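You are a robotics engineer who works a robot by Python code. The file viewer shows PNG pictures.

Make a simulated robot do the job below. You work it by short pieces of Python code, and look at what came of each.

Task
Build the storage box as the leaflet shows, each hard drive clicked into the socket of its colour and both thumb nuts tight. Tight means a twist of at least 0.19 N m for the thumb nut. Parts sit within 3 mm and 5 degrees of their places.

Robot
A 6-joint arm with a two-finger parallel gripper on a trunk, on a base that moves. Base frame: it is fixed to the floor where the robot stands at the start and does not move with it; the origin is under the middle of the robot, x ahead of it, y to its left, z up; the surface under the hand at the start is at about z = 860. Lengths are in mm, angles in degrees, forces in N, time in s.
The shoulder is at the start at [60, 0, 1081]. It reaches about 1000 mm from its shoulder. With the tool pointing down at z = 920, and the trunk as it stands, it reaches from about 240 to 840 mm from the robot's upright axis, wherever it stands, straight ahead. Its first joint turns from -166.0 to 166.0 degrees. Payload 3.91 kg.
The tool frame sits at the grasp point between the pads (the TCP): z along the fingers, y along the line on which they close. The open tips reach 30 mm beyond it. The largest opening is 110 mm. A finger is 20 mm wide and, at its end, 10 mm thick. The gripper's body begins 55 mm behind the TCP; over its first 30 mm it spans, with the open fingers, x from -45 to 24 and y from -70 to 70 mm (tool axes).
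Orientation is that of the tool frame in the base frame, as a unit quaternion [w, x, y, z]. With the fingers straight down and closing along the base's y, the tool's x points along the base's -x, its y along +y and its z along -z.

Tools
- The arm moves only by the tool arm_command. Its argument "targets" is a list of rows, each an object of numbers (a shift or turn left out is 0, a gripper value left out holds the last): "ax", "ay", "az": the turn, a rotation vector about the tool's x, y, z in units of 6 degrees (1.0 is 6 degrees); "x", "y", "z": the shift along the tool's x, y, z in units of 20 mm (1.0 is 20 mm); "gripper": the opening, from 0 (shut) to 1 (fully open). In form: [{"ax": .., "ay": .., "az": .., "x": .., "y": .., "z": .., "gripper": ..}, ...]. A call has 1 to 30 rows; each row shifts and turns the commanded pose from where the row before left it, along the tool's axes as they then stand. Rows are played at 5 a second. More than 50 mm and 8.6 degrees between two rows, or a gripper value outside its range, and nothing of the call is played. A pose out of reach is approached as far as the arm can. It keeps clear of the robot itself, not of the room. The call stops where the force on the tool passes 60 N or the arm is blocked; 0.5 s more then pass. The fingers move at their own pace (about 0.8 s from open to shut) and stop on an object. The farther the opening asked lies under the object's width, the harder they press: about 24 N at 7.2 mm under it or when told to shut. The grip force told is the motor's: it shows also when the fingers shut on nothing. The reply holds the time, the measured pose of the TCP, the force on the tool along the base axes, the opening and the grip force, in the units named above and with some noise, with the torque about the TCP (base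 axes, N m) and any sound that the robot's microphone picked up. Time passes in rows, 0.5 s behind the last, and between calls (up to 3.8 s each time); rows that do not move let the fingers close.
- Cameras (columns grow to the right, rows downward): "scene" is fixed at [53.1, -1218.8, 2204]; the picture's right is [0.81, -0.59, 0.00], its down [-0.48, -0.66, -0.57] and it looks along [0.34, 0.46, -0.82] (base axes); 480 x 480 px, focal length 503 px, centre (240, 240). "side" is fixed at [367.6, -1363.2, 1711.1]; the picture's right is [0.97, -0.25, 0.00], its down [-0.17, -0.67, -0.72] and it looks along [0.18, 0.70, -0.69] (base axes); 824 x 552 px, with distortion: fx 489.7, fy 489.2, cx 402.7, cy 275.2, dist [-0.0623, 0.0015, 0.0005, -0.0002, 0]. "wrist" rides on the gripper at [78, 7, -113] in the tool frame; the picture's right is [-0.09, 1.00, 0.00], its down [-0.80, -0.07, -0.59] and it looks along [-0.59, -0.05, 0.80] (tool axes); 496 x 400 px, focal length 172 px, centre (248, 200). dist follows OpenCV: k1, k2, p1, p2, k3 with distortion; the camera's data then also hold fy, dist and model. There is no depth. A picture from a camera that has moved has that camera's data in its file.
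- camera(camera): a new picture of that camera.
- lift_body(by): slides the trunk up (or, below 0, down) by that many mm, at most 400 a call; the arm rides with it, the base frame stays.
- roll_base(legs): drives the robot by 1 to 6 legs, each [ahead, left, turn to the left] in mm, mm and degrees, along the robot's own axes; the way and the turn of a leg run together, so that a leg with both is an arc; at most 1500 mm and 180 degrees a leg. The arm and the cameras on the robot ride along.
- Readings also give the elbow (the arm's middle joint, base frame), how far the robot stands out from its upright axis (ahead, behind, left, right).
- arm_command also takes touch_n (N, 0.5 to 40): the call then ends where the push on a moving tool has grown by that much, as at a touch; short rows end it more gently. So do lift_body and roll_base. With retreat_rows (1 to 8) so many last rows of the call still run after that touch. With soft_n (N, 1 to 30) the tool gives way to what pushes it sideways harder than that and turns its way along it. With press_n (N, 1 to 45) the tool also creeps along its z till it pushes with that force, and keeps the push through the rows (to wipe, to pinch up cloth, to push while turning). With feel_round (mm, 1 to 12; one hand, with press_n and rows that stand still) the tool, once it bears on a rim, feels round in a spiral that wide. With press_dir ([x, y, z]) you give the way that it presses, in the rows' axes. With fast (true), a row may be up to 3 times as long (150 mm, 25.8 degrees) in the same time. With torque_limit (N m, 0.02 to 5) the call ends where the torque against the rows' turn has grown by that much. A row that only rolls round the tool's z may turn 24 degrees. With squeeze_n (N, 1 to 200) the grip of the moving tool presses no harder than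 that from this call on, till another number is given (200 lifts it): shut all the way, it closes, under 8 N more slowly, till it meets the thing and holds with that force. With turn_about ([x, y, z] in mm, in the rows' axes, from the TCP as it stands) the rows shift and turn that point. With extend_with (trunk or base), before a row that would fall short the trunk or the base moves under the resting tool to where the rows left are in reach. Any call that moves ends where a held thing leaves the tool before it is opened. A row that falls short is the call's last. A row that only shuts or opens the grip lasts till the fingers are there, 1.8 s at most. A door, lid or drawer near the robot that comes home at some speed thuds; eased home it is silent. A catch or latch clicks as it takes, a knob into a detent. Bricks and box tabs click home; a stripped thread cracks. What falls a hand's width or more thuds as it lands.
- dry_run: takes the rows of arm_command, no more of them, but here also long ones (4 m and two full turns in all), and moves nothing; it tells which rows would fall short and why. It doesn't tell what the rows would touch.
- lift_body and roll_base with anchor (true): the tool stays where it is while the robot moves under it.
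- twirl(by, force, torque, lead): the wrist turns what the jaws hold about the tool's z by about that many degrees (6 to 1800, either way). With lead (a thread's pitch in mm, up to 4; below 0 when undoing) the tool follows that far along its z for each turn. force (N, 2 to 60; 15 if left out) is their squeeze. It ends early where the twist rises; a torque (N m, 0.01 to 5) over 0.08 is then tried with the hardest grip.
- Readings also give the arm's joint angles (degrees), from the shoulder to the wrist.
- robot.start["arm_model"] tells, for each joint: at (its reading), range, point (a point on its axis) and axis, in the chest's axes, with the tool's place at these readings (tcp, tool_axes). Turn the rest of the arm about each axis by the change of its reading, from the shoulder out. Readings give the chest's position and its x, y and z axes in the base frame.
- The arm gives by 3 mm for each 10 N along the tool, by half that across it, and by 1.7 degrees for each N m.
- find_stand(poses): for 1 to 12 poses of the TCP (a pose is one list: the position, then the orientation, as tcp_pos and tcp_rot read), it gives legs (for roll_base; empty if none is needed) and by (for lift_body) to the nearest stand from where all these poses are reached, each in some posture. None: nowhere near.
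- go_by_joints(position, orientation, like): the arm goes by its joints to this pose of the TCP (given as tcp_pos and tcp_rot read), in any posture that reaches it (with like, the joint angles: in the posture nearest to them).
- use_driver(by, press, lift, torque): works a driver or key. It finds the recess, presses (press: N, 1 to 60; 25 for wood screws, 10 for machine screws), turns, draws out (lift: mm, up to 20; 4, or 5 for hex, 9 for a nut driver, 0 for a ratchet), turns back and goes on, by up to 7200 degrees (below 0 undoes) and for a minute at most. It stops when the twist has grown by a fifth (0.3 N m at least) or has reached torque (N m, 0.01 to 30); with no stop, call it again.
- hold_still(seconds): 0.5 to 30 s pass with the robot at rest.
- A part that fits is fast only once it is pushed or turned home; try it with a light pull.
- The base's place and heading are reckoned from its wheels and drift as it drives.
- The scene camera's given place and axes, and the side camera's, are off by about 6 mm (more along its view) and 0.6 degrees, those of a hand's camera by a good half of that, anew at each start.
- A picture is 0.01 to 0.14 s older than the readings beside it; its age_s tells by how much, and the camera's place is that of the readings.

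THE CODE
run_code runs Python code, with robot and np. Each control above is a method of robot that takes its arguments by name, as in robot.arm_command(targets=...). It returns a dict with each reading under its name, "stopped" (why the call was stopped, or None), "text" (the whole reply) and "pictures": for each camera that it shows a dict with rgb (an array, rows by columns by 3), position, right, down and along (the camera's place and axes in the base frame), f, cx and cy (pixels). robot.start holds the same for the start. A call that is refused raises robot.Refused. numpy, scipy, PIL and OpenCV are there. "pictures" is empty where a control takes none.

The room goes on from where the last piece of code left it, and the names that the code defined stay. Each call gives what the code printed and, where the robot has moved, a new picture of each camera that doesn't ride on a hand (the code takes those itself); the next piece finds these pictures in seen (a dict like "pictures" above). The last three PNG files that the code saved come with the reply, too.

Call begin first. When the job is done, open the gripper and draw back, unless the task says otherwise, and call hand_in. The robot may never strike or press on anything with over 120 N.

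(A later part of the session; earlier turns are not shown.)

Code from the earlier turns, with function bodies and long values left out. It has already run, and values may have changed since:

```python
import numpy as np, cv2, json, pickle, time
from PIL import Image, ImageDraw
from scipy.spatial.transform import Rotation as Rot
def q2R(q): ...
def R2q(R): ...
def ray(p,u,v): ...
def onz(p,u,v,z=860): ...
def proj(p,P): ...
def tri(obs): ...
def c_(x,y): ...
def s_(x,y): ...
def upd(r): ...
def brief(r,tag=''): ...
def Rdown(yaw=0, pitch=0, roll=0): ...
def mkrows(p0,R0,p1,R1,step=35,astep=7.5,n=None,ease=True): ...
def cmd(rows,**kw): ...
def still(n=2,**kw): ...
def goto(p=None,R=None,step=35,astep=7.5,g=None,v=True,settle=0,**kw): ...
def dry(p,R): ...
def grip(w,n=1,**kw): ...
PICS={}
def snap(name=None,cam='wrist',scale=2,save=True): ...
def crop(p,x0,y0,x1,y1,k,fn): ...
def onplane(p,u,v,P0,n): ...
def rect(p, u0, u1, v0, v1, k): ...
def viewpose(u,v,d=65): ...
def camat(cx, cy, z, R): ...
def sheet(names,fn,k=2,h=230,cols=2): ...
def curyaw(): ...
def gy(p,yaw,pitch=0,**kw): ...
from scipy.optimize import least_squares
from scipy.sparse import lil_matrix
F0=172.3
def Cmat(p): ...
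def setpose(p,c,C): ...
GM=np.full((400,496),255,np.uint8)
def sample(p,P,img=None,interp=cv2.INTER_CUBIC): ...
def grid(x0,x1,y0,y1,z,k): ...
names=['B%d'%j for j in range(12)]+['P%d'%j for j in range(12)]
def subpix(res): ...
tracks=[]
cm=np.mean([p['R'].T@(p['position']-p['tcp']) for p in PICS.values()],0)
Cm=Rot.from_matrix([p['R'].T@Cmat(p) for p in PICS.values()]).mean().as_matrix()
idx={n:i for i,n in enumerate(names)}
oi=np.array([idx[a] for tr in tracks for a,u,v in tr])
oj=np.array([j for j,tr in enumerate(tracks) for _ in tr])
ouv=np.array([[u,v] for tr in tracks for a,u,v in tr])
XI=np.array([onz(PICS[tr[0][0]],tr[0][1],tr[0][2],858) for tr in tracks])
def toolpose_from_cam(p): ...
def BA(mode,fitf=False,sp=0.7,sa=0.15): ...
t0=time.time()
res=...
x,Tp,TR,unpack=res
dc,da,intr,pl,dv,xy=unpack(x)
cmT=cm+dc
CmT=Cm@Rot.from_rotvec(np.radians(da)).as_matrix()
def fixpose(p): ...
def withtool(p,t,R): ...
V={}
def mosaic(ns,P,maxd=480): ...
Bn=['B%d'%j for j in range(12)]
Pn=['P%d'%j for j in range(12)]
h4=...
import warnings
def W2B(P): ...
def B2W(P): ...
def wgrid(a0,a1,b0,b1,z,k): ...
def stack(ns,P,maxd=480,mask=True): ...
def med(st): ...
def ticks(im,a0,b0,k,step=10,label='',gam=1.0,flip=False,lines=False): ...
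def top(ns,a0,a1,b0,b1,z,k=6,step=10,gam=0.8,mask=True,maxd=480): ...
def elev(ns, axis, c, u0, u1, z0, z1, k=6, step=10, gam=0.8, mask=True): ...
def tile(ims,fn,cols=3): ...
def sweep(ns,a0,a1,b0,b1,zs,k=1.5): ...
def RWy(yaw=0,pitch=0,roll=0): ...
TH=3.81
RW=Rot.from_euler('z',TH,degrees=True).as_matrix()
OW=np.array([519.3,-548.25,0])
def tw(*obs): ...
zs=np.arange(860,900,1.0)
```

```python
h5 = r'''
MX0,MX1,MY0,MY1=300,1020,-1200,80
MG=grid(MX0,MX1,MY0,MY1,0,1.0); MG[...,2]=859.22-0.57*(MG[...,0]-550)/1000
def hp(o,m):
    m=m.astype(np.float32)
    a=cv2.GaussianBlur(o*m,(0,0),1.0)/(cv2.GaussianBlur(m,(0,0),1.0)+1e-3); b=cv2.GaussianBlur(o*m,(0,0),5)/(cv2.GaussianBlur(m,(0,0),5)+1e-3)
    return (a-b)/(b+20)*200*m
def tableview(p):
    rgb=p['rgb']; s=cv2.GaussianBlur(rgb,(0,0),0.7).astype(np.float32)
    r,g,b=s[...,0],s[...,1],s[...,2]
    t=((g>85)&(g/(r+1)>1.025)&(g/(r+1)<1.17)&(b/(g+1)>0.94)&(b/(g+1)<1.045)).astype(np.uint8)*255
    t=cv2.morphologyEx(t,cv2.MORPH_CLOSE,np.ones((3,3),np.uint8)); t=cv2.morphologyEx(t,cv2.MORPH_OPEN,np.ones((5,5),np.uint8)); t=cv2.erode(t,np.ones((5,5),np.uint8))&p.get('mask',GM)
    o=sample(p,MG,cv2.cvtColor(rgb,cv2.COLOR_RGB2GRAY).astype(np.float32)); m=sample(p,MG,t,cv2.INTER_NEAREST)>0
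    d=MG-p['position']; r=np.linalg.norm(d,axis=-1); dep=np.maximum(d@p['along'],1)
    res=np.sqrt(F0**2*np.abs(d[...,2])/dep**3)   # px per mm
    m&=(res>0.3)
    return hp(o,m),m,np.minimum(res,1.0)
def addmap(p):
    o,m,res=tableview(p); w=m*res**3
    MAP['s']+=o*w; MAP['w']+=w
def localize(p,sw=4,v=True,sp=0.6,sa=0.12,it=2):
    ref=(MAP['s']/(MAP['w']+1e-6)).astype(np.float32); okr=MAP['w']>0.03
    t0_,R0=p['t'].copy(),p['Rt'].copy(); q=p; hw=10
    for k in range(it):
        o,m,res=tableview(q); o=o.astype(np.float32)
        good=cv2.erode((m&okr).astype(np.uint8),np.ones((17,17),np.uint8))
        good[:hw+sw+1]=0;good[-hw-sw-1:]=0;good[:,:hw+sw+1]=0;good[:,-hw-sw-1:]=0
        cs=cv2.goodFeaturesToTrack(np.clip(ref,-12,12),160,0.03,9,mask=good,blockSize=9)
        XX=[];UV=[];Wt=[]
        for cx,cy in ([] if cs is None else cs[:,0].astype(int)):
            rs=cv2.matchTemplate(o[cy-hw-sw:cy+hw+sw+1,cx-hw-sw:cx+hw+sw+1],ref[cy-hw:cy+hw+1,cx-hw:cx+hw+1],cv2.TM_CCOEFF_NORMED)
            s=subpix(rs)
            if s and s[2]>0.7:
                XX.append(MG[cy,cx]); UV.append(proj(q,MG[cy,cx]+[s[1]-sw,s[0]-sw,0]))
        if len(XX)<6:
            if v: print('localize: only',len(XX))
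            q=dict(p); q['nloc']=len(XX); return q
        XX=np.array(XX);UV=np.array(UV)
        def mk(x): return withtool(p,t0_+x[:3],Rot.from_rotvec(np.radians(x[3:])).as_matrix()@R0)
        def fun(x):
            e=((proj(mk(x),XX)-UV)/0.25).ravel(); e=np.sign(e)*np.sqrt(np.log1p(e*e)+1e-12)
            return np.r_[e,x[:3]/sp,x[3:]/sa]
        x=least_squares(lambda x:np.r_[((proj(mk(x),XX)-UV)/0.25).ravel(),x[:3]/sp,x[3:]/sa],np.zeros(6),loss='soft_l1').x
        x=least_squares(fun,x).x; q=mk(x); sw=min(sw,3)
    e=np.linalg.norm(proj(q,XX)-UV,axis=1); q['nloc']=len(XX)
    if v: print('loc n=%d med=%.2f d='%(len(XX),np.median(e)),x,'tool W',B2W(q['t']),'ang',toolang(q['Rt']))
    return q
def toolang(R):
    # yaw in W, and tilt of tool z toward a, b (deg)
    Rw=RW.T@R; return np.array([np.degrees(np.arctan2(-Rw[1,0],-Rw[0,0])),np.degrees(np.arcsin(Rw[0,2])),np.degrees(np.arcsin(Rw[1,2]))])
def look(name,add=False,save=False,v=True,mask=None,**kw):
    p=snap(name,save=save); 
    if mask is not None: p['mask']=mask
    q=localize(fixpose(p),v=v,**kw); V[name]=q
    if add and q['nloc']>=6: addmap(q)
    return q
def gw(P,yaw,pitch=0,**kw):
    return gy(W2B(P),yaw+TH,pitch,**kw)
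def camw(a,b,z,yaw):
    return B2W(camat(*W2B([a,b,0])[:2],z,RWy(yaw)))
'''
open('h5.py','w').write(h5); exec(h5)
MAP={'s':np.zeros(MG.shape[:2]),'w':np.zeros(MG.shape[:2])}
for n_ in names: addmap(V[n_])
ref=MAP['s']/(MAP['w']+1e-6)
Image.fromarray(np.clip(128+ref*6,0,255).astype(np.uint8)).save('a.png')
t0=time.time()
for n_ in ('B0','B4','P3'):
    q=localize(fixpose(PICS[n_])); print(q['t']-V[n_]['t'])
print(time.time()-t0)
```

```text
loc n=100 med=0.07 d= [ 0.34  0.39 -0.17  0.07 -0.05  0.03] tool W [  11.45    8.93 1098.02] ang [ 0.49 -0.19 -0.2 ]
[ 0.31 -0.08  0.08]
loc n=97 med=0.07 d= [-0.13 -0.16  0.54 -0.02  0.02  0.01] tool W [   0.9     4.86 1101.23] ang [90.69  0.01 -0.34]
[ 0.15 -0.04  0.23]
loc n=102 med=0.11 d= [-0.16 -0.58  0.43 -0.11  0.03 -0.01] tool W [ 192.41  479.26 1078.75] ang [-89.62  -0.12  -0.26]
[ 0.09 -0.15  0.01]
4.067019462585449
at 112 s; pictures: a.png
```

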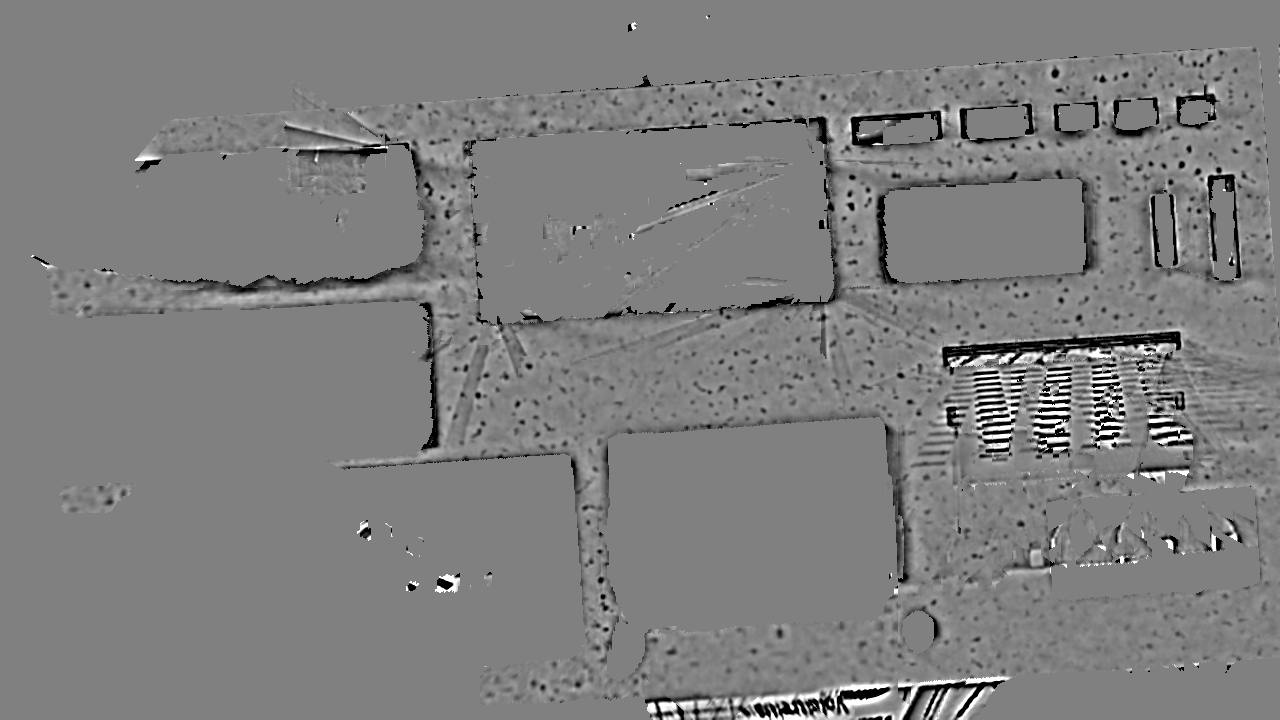

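```python
MW=B2W(MG); A_,B_=MW[...,0],MW[...,1]
MAPOK=(A_>-128)&(A_<465)&(B_<600)&(B_>-620)
for a0,a1,b0,b1 in [(-100,100,-186,186),(-105,-52,190,580),(-35,85,225,460),(-35,85,490,590),(125,265,270,560),(255,400,375,620),(205,410,-50,265),(-90,70,-520,-200),(75,250,-620,-205),(220,470,-560,-75),(395,450,215,275)]:
    MAPOK&=~((A_>a0)&(A_<a1)&(B_>b0)&(B_<b1))
MAP['w']*=MAPOK; MAP['s']*=MAPOK
def addmap(p):
    o,m,res=tableview(p); w=m*res**3*MAPOK
    MAP['s']+=o*w; MAP['w']+=w
gw([15,0,1100],90)
for i,(a,b,z,yaw) in enumerate([(15,-120,975,90),(15,-140,975,90),(-25,-90,975,90),(15,0,975,90),(15,20,975,0),(-50,-80,975,0),(-50,60,975,0),(15,125,975,-90),(15,140,975,-90),(-25,100,975,-90),(15,-10,975,-90)]):
    P=camw(a,b,z,yaw); print(P)
```

```text
t 115.4 p [531.8, -546.9, 1102.4] yaw 93.6 z [0.001, 0.007, -1.0] F [0.0, -1.1, 0.7] T [-0.03, 0.04, -0.02] w 109.9 gf 0.1 | joints allow a turn about the tool's z of: [260.0, -70.0]
[ 22. -42. 975.]
[ 22. -62. 975.]
[-18. -12. 975.]
[ 22.  78. 975.]
[ 93.  13. 975.]
[ 28. -87. 975.]
[ 28.  53. 975.]
[  8.  47. 975.]
[  8.  62. 975.]
[-32.  22. 975.]
[  8. -88. 975.]
at 115 s; pictures: scene, side
```

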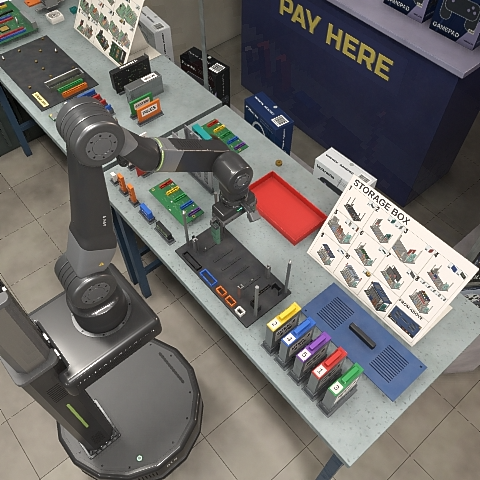

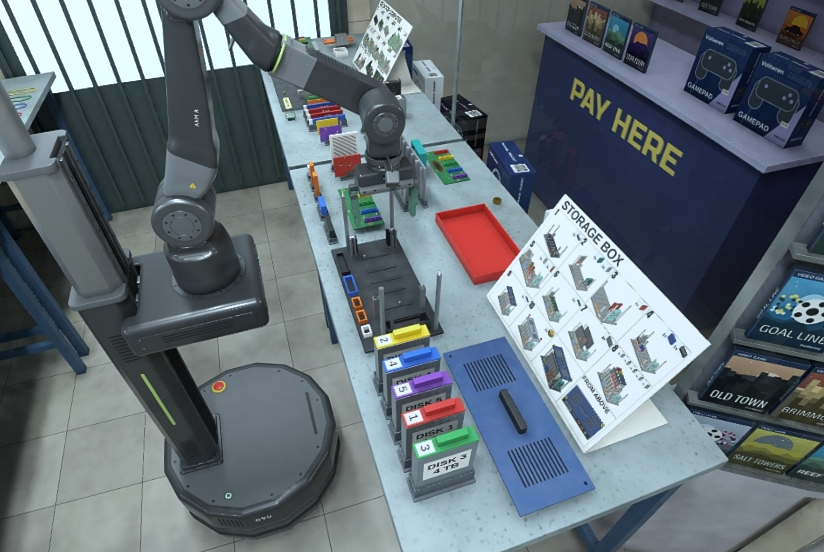

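```python
Cn=[]
gw([15,0,1000],90,v=False)
for i,(a,b,z,yaw) in enumerate([(22,-45,975,90),(22,-75,975,90),(-18,-12,975,90),(22,70,975,90),(15,0,985,0),(50,-55,975,0),(10,-55,975,0),(10,55,975,0),(50,55,975,0),(15,0,985,-90),(8,45,975,-90),(8,75,975,-90),(-25,22,975,-90),(8,-70,975,-90)]):
    if abs(curyaw()-TH-yaw)>20: gw([15,0,990],round((curyaw()-TH)/90)*90,v=False)
    r=gw([a,b,z],yaw,settle=2,v=False,step=25)
    if r['stopped']: break
    look('C%d'%i,add=True); Cn.append('C%d'%i)
gw([15,0,1100],-90)
sheet([Cn[j] for j in (0,1,3,6,7,11)],'a.png')
tile([top(Cn,-100,100,-185,185,874,4)],'b.png',1)
```

```text
loc n=44 med=0.10 d= [ 0.52 -0.8  -0.12 -0.02 -0.09  0.02] tool W [ 21.92 -44.37 974.5 ] ang [90.14 -0.12 -0.05]
loc n=35 med=0.09 d= [ 0.04  0.65  0.09  0.07  0.04 -0.05] tool W [ 22.88 -74.77 974.5 ] ang [90.21  0.11  0.41]
loc n=44 med=0.08 d= [-0.09 -0.38  0.74  0.   -0.03 -0.03] tool W [-17.64 -11.26 976.06] ang [89.72  0.1   0.12]
loc n=44 med=0.10 d= [-0.22 -0.01  0.15 -0.04  0.06  0.05] tool W [ 23.8   70.32 974.32] ang [89.75 -0.09 -0.07]
loc n=25 med=0.13 d= [ 0.14 -0.14 -0.11 -0.04 -0.03 -0.01] tool W [ 13.45   2.38 982.96] ang [-0.03 -0.19 -0.21]
loc n=42 med=0.11 d= [ 0.78 -0.49  0.29  0.01 -0.06 -0.08] tool W [ 50.3  -56.32 975.63] ang [ 0.    0.53 -0.02]
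loc n=23 med=0.13 d= [-0.48 -0.9   0.05 -0.    0.02 -0.02] tool W [ 12.26 -54.59 977.33] ang [ 0.08 -0.22 -0.01]
loc n=20 med=0.09 d= [0.12 0.13 0.31 0.05 0.01 0.02] tool W [  7.89  55.06 974.19] ang [0.05 0.07 0.17]
loc n=48 med=0.09 d= [ 0.35 -0.55 -0.1  -0.02 -0.01 -0.04] tool W [ 50.71  56.46 974.04] ang [0.05 0.08 0.19]
loc n=48 med=0.10 d= [ 0.31 -0.22 -0.33 -0.03 -0.05  0.06] tool W [ 17.94   0.7  984.42] ang [-89.79  -0.16  -0.51]
loc n=51 med=0.09 d= [-0.76 -0.34  0.3  -0.07  0.02  0.09] tool W [ 10.2   44.31 975.13] ang [-89.79   0.03  -0.13]
loc n=39 med=0.06 d= [-0.5  -0.79  0.09 -0.06  0.05  0.07] tool W [  5.54  73.95 974.9 ] ang [-89.88  -0.43   0.03]
loc n=52 med=0.08 d= [-0.62 -0.07  0.47 -0.01 -0.01 -0.  ] tool W [-25.28  23.16 975.86] ang [-90.4   -0.03  -0.11]
loc n=47 med=0.11 d= [-0.23 -0.42 -0.21 -0.02 -0.08  0.01] tool W [  6.77 -70.48 975.12] ang [-89.83   0.25   0.29]
 t 143.7 p [532.7, -546.5, 1099.7] yaw -86.0 z [-0.001, -0.007, -1.0] F [0.2, -0.4, 0.8] T [0.03, -0.01, -0.01] w 109.9 gf 0.0 | joints allow a turn about the tool's z of: [80.0, -250.0]
at 144 s; pictures: scene, side, a.png, b.png
```

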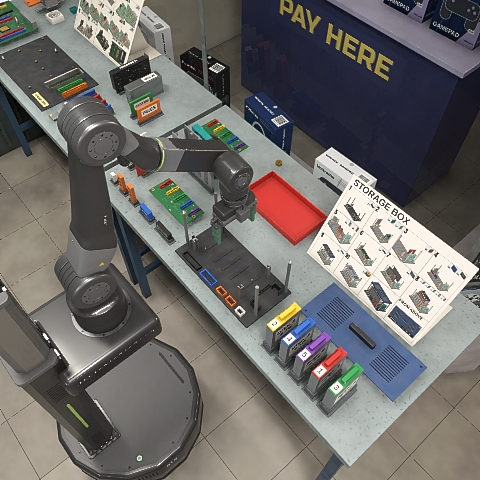

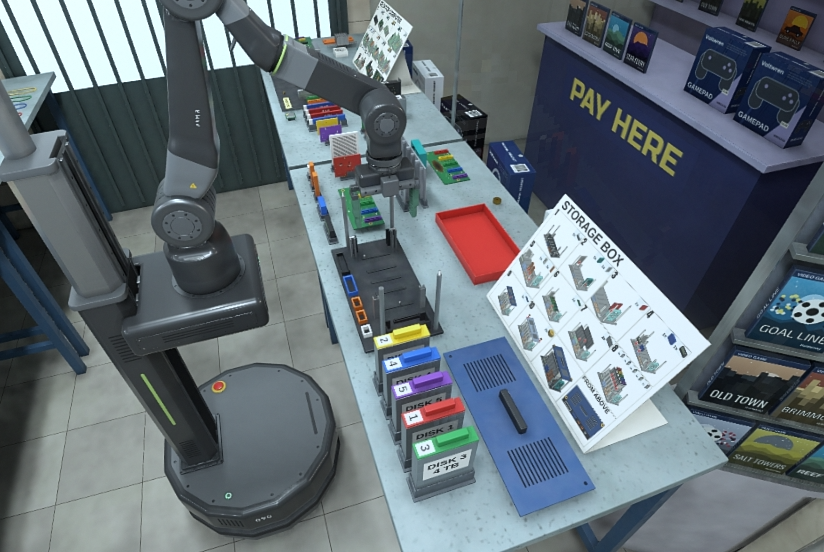

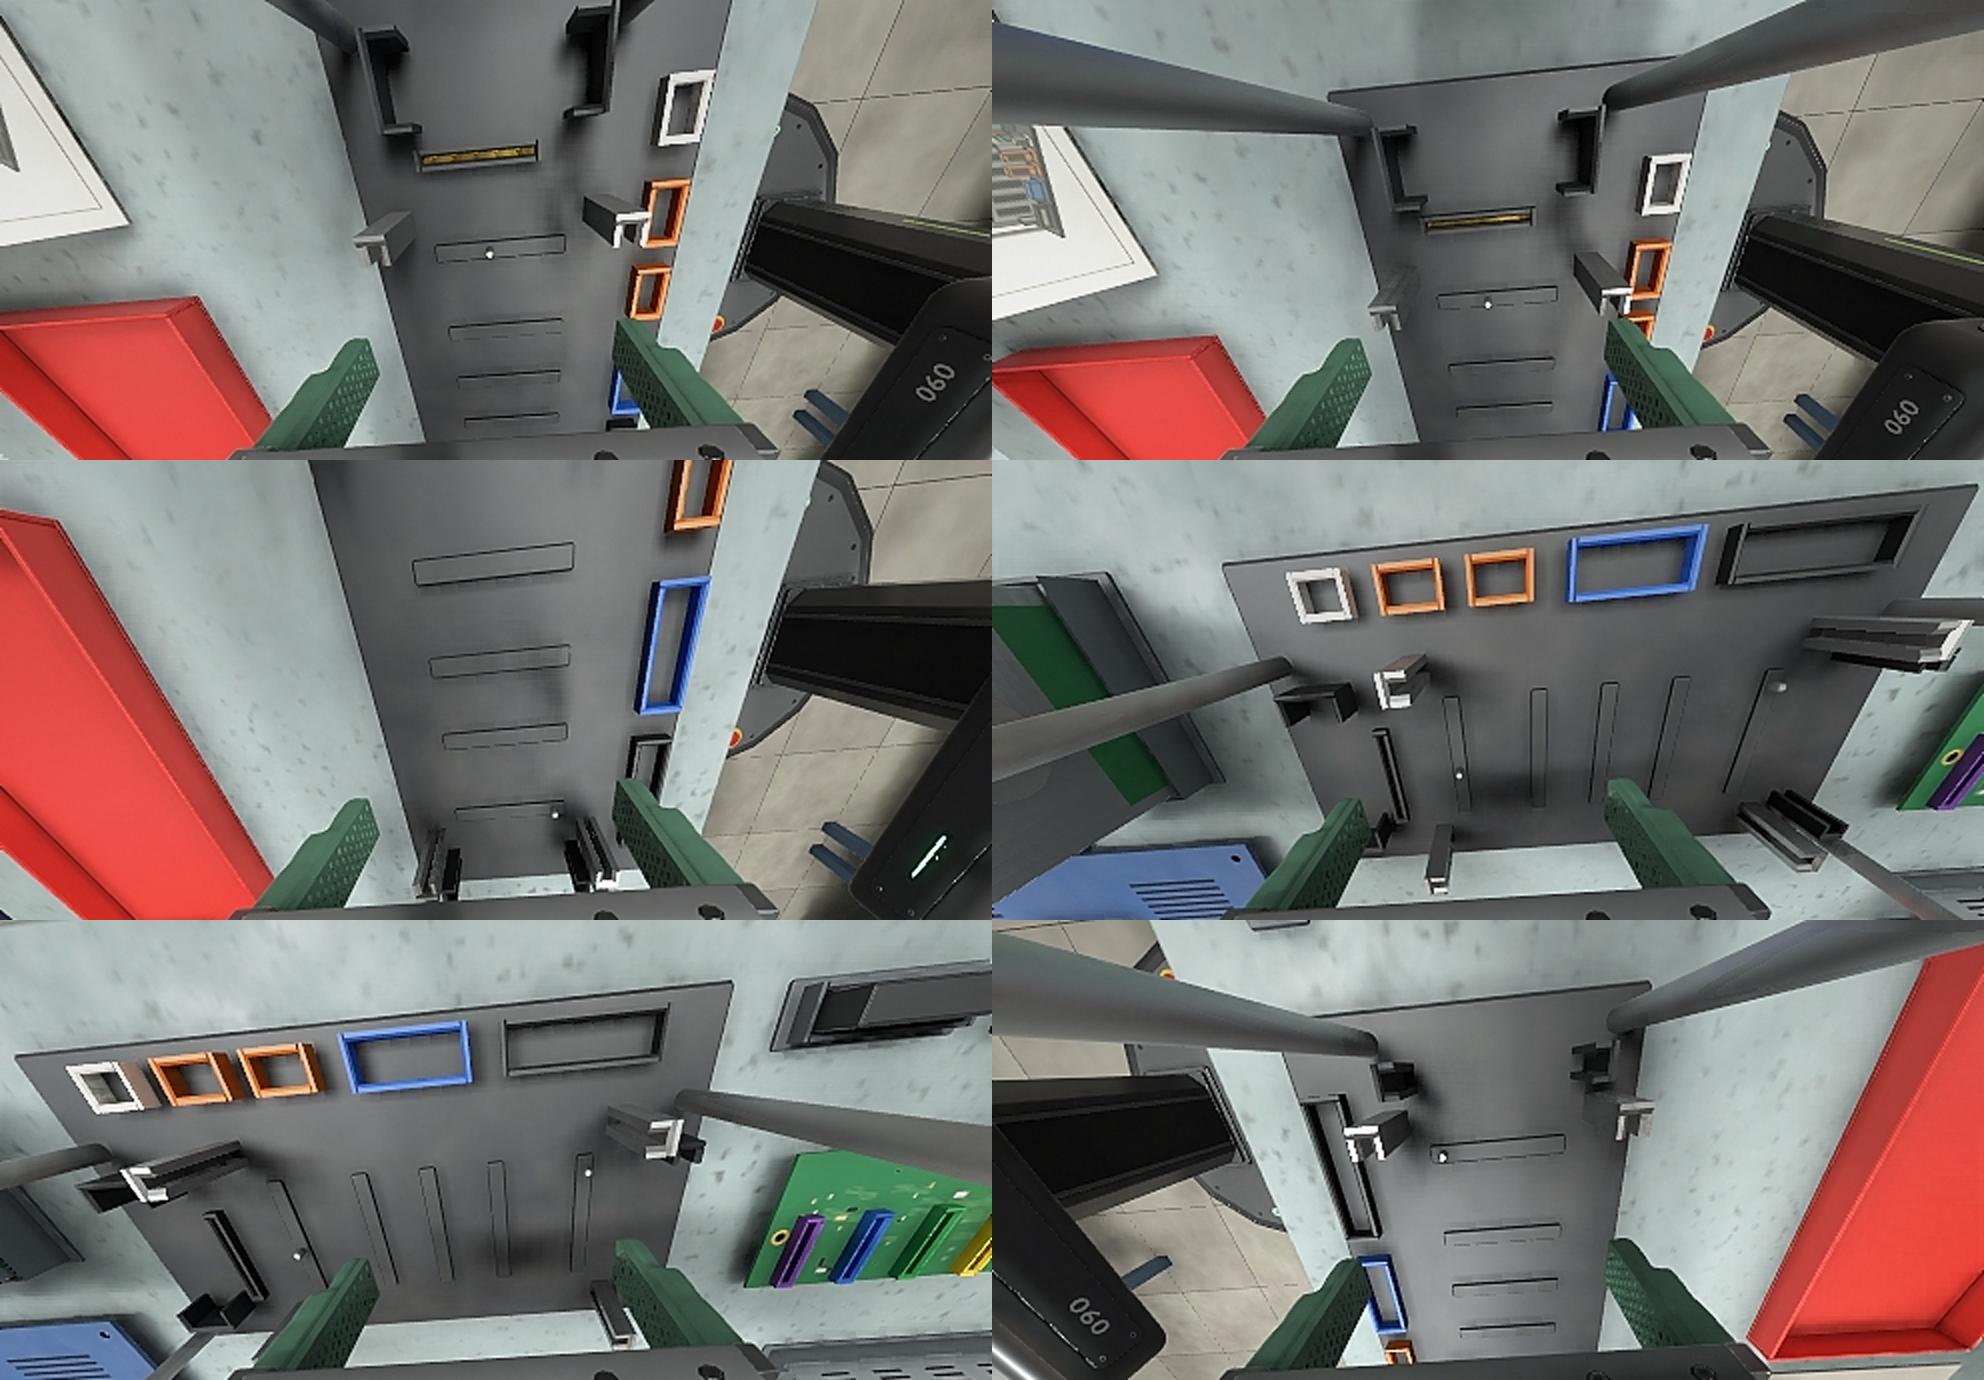

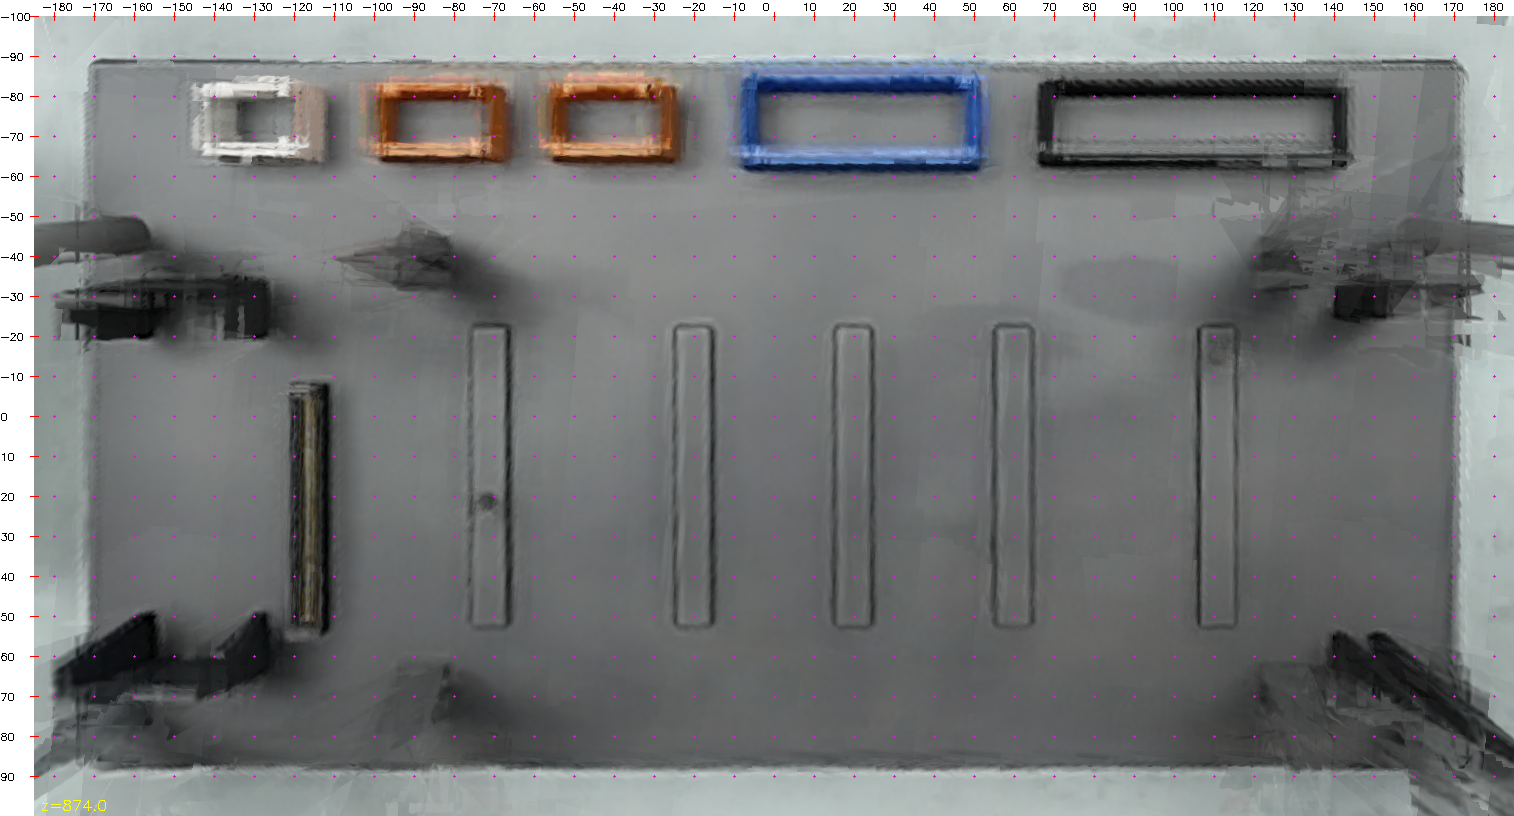

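```python
An=Bn+Cn
ims=[]
for z in (880,886,892,898):
    ims.append(top(['C0','C1','B4','B5','B1','C13','B8','B6'],-45,75,-172,-105,z,6,gam=0.55))
tile(ims,'a.png',4)
ims=[]
for z in (898,906,914,922):
    ims.append(top(['C10','C11','B10','B2','B3','B11','B7'],-50,80,115,172,z,6,gam=0.55))
tile(ims,'b.png',4)
ims=[elev('C6','a',-33,-180,-105,855,925,6,gam=.55),elev('C5','a',63,-180,-105,855,925,6,gam=.55),elev('C2','a',63,-180,-105,855,925,6,gam=.55),
elev('C7','a',60,110,185,855,945,6,gam=.55),elev('C12','a',60,110,185,855,945,6,gam=.55),elev('C8','a',-30,110,185,855,945,6,gam=.55)]
tile(ims,'c.png',3)
```

```text
at 144 s; pictures: a.png, b.png, c.png
```

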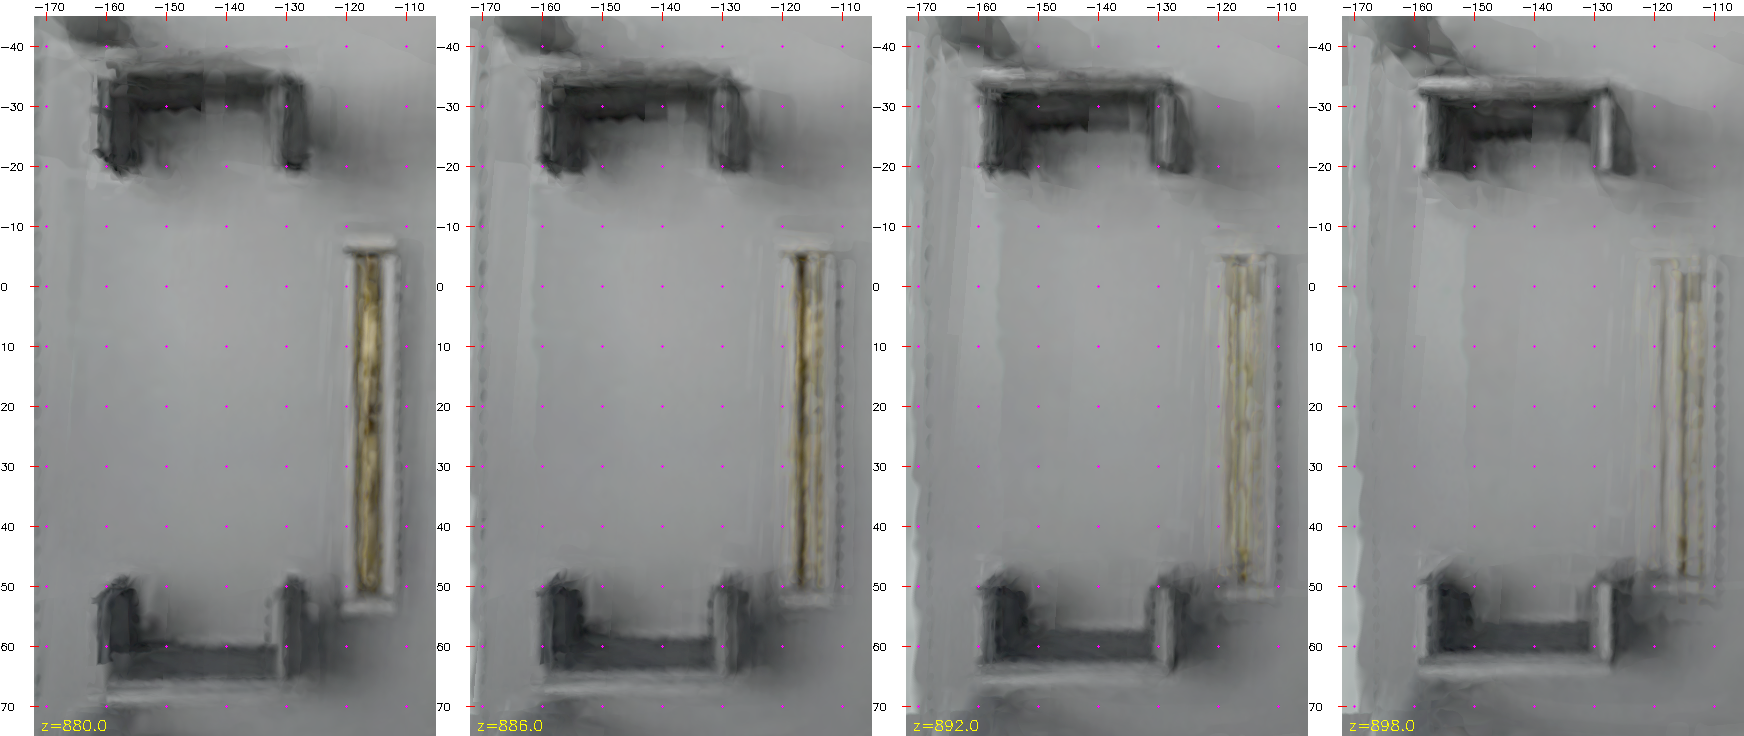

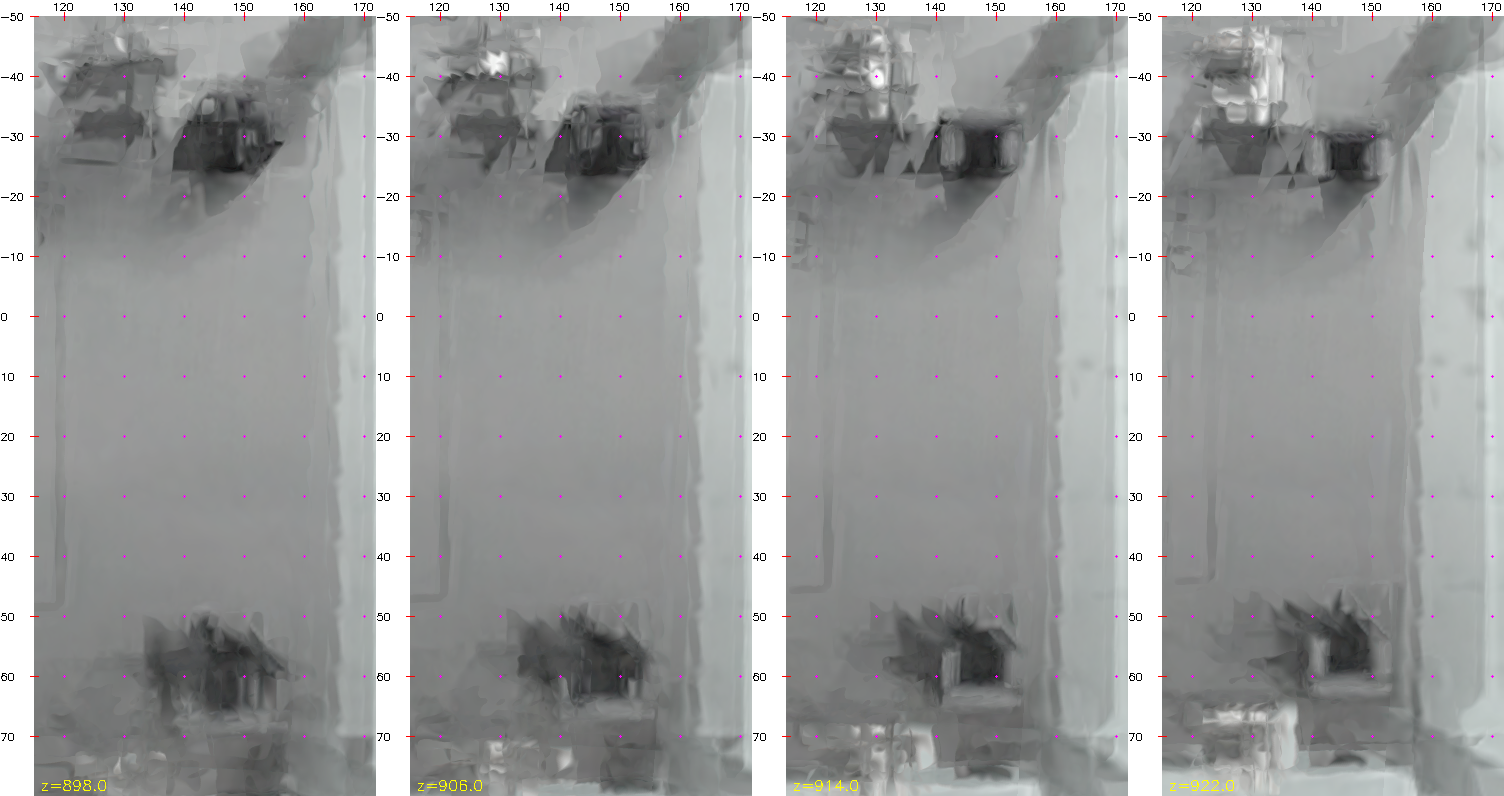

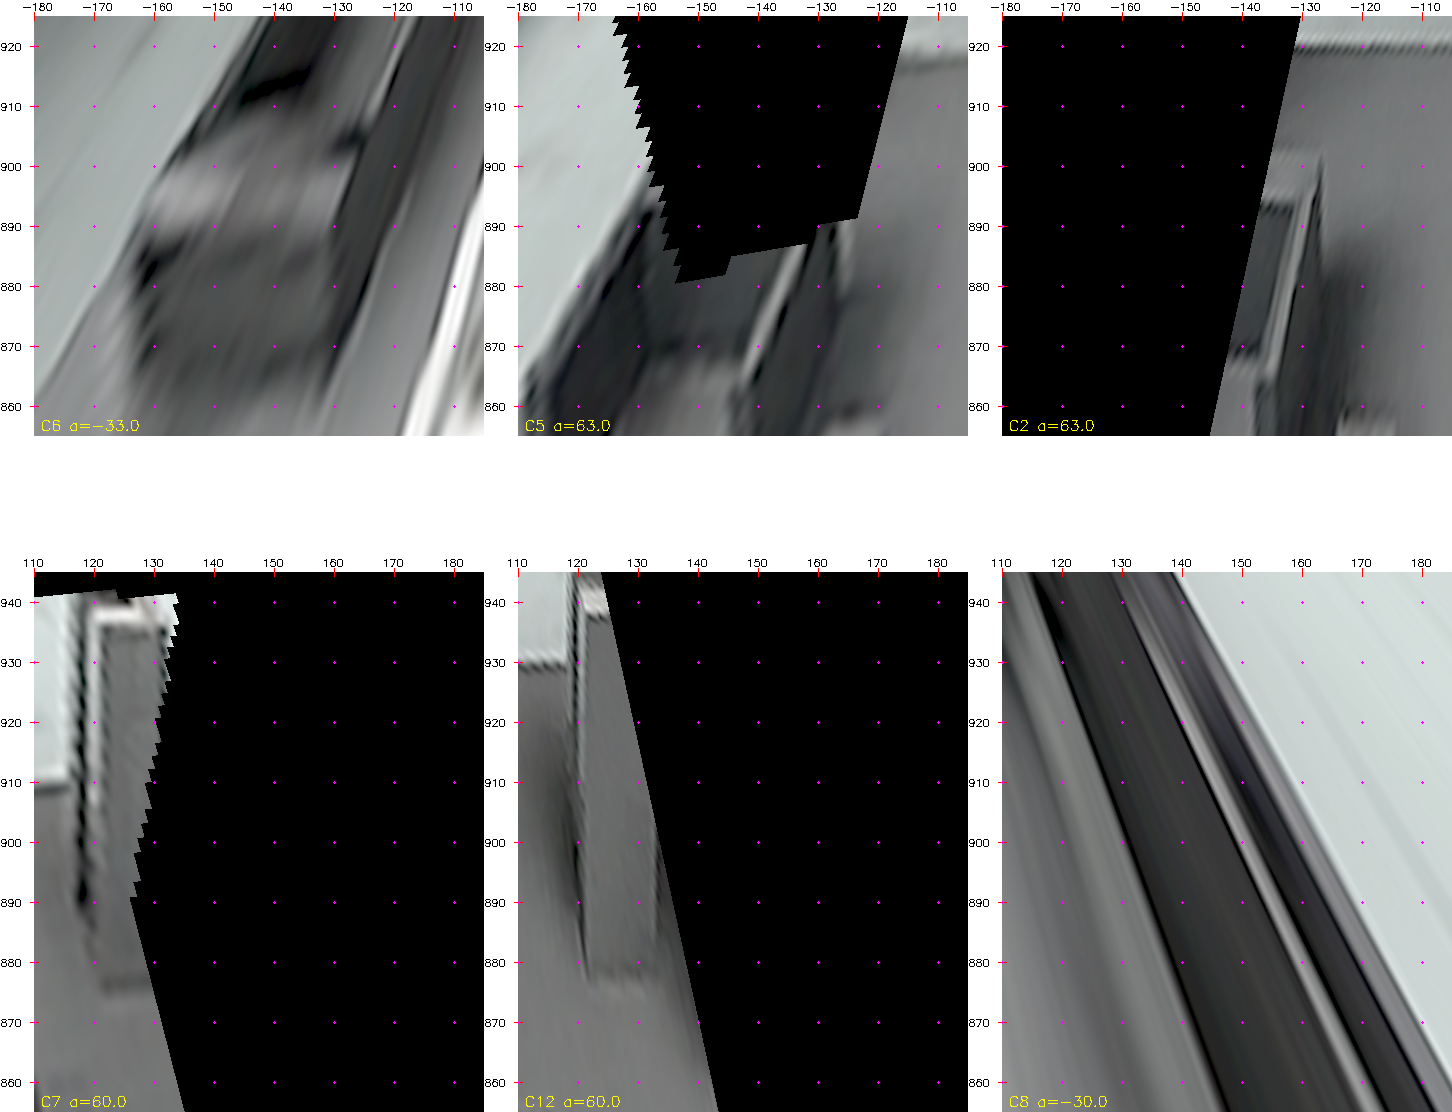

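```python
for n_ in An: print(n_,B2W(V[n_]['position']),end='; ')
ims=[top(n_,-50,80,115,165,917,8,gam=0.55) for n_ in ('C11','C10','B10','B2')]
tile(ims,'a.png',4)
ims=[top(n_,-45,75,-168,-108,z,7,gam=0.55) for n_,z in (('C1',897),('C0',897),('C0',878),('C1',878))]
tile(ims,'b.png',4)
tile([top(Pn,-130,420,170,620,875,2.5,step=20,maxd=420)],'c.png',1)
```

```text
B0 [ -64.5    15.9  1210.44]; B1 [ -74.83 -106.09 1213.58]; B2 [ -69.34  133.22 1213.5 ]; B3 [  -3.09   51.16 1211.43]; B4 [  -5.51  -70.34 1213.8 ]; B5 [  -0.24 -190.46 1211.05]; B6 [  62.62  -73.12 1223.59]; B7 [ -15.91  -10.47 1271.79]; B8 [  -2.88  -76.15 1211.54]; B9 [  -5.67   46.74 1213.02]; B10 [  -7.2   168.78 1211.98]; B11 [  73.05   62.48 1221.14]; C0 [  15.24 -120.14 1086.93]; C1 [  15.86 -151.45 1086.28]; C2 [ -25.31  -87.32 1088.23]; C3 [  16.56   -5.37 1086.77]; C4 [ -62.02    9.92 1095.53]; C5 [ -26.61  -49.2  1087.26]; C6 [ -63.17  -47.59 1089.97]; C7 [ -68.12   61.76 1086.46]; C8 [ -25.32   63.1  1086.3 ]; C9 [  25.06   77.58 1096.06]; C10 [  16.94  120.46 1087.31]; C11 [  13.31  149.76 1087.24]; C12 [ -17.61   99.18 1088.05]; C13 [  13.14    4.82 1087.88];
at 144 s; pictures: a.png, b.png, c.png
```

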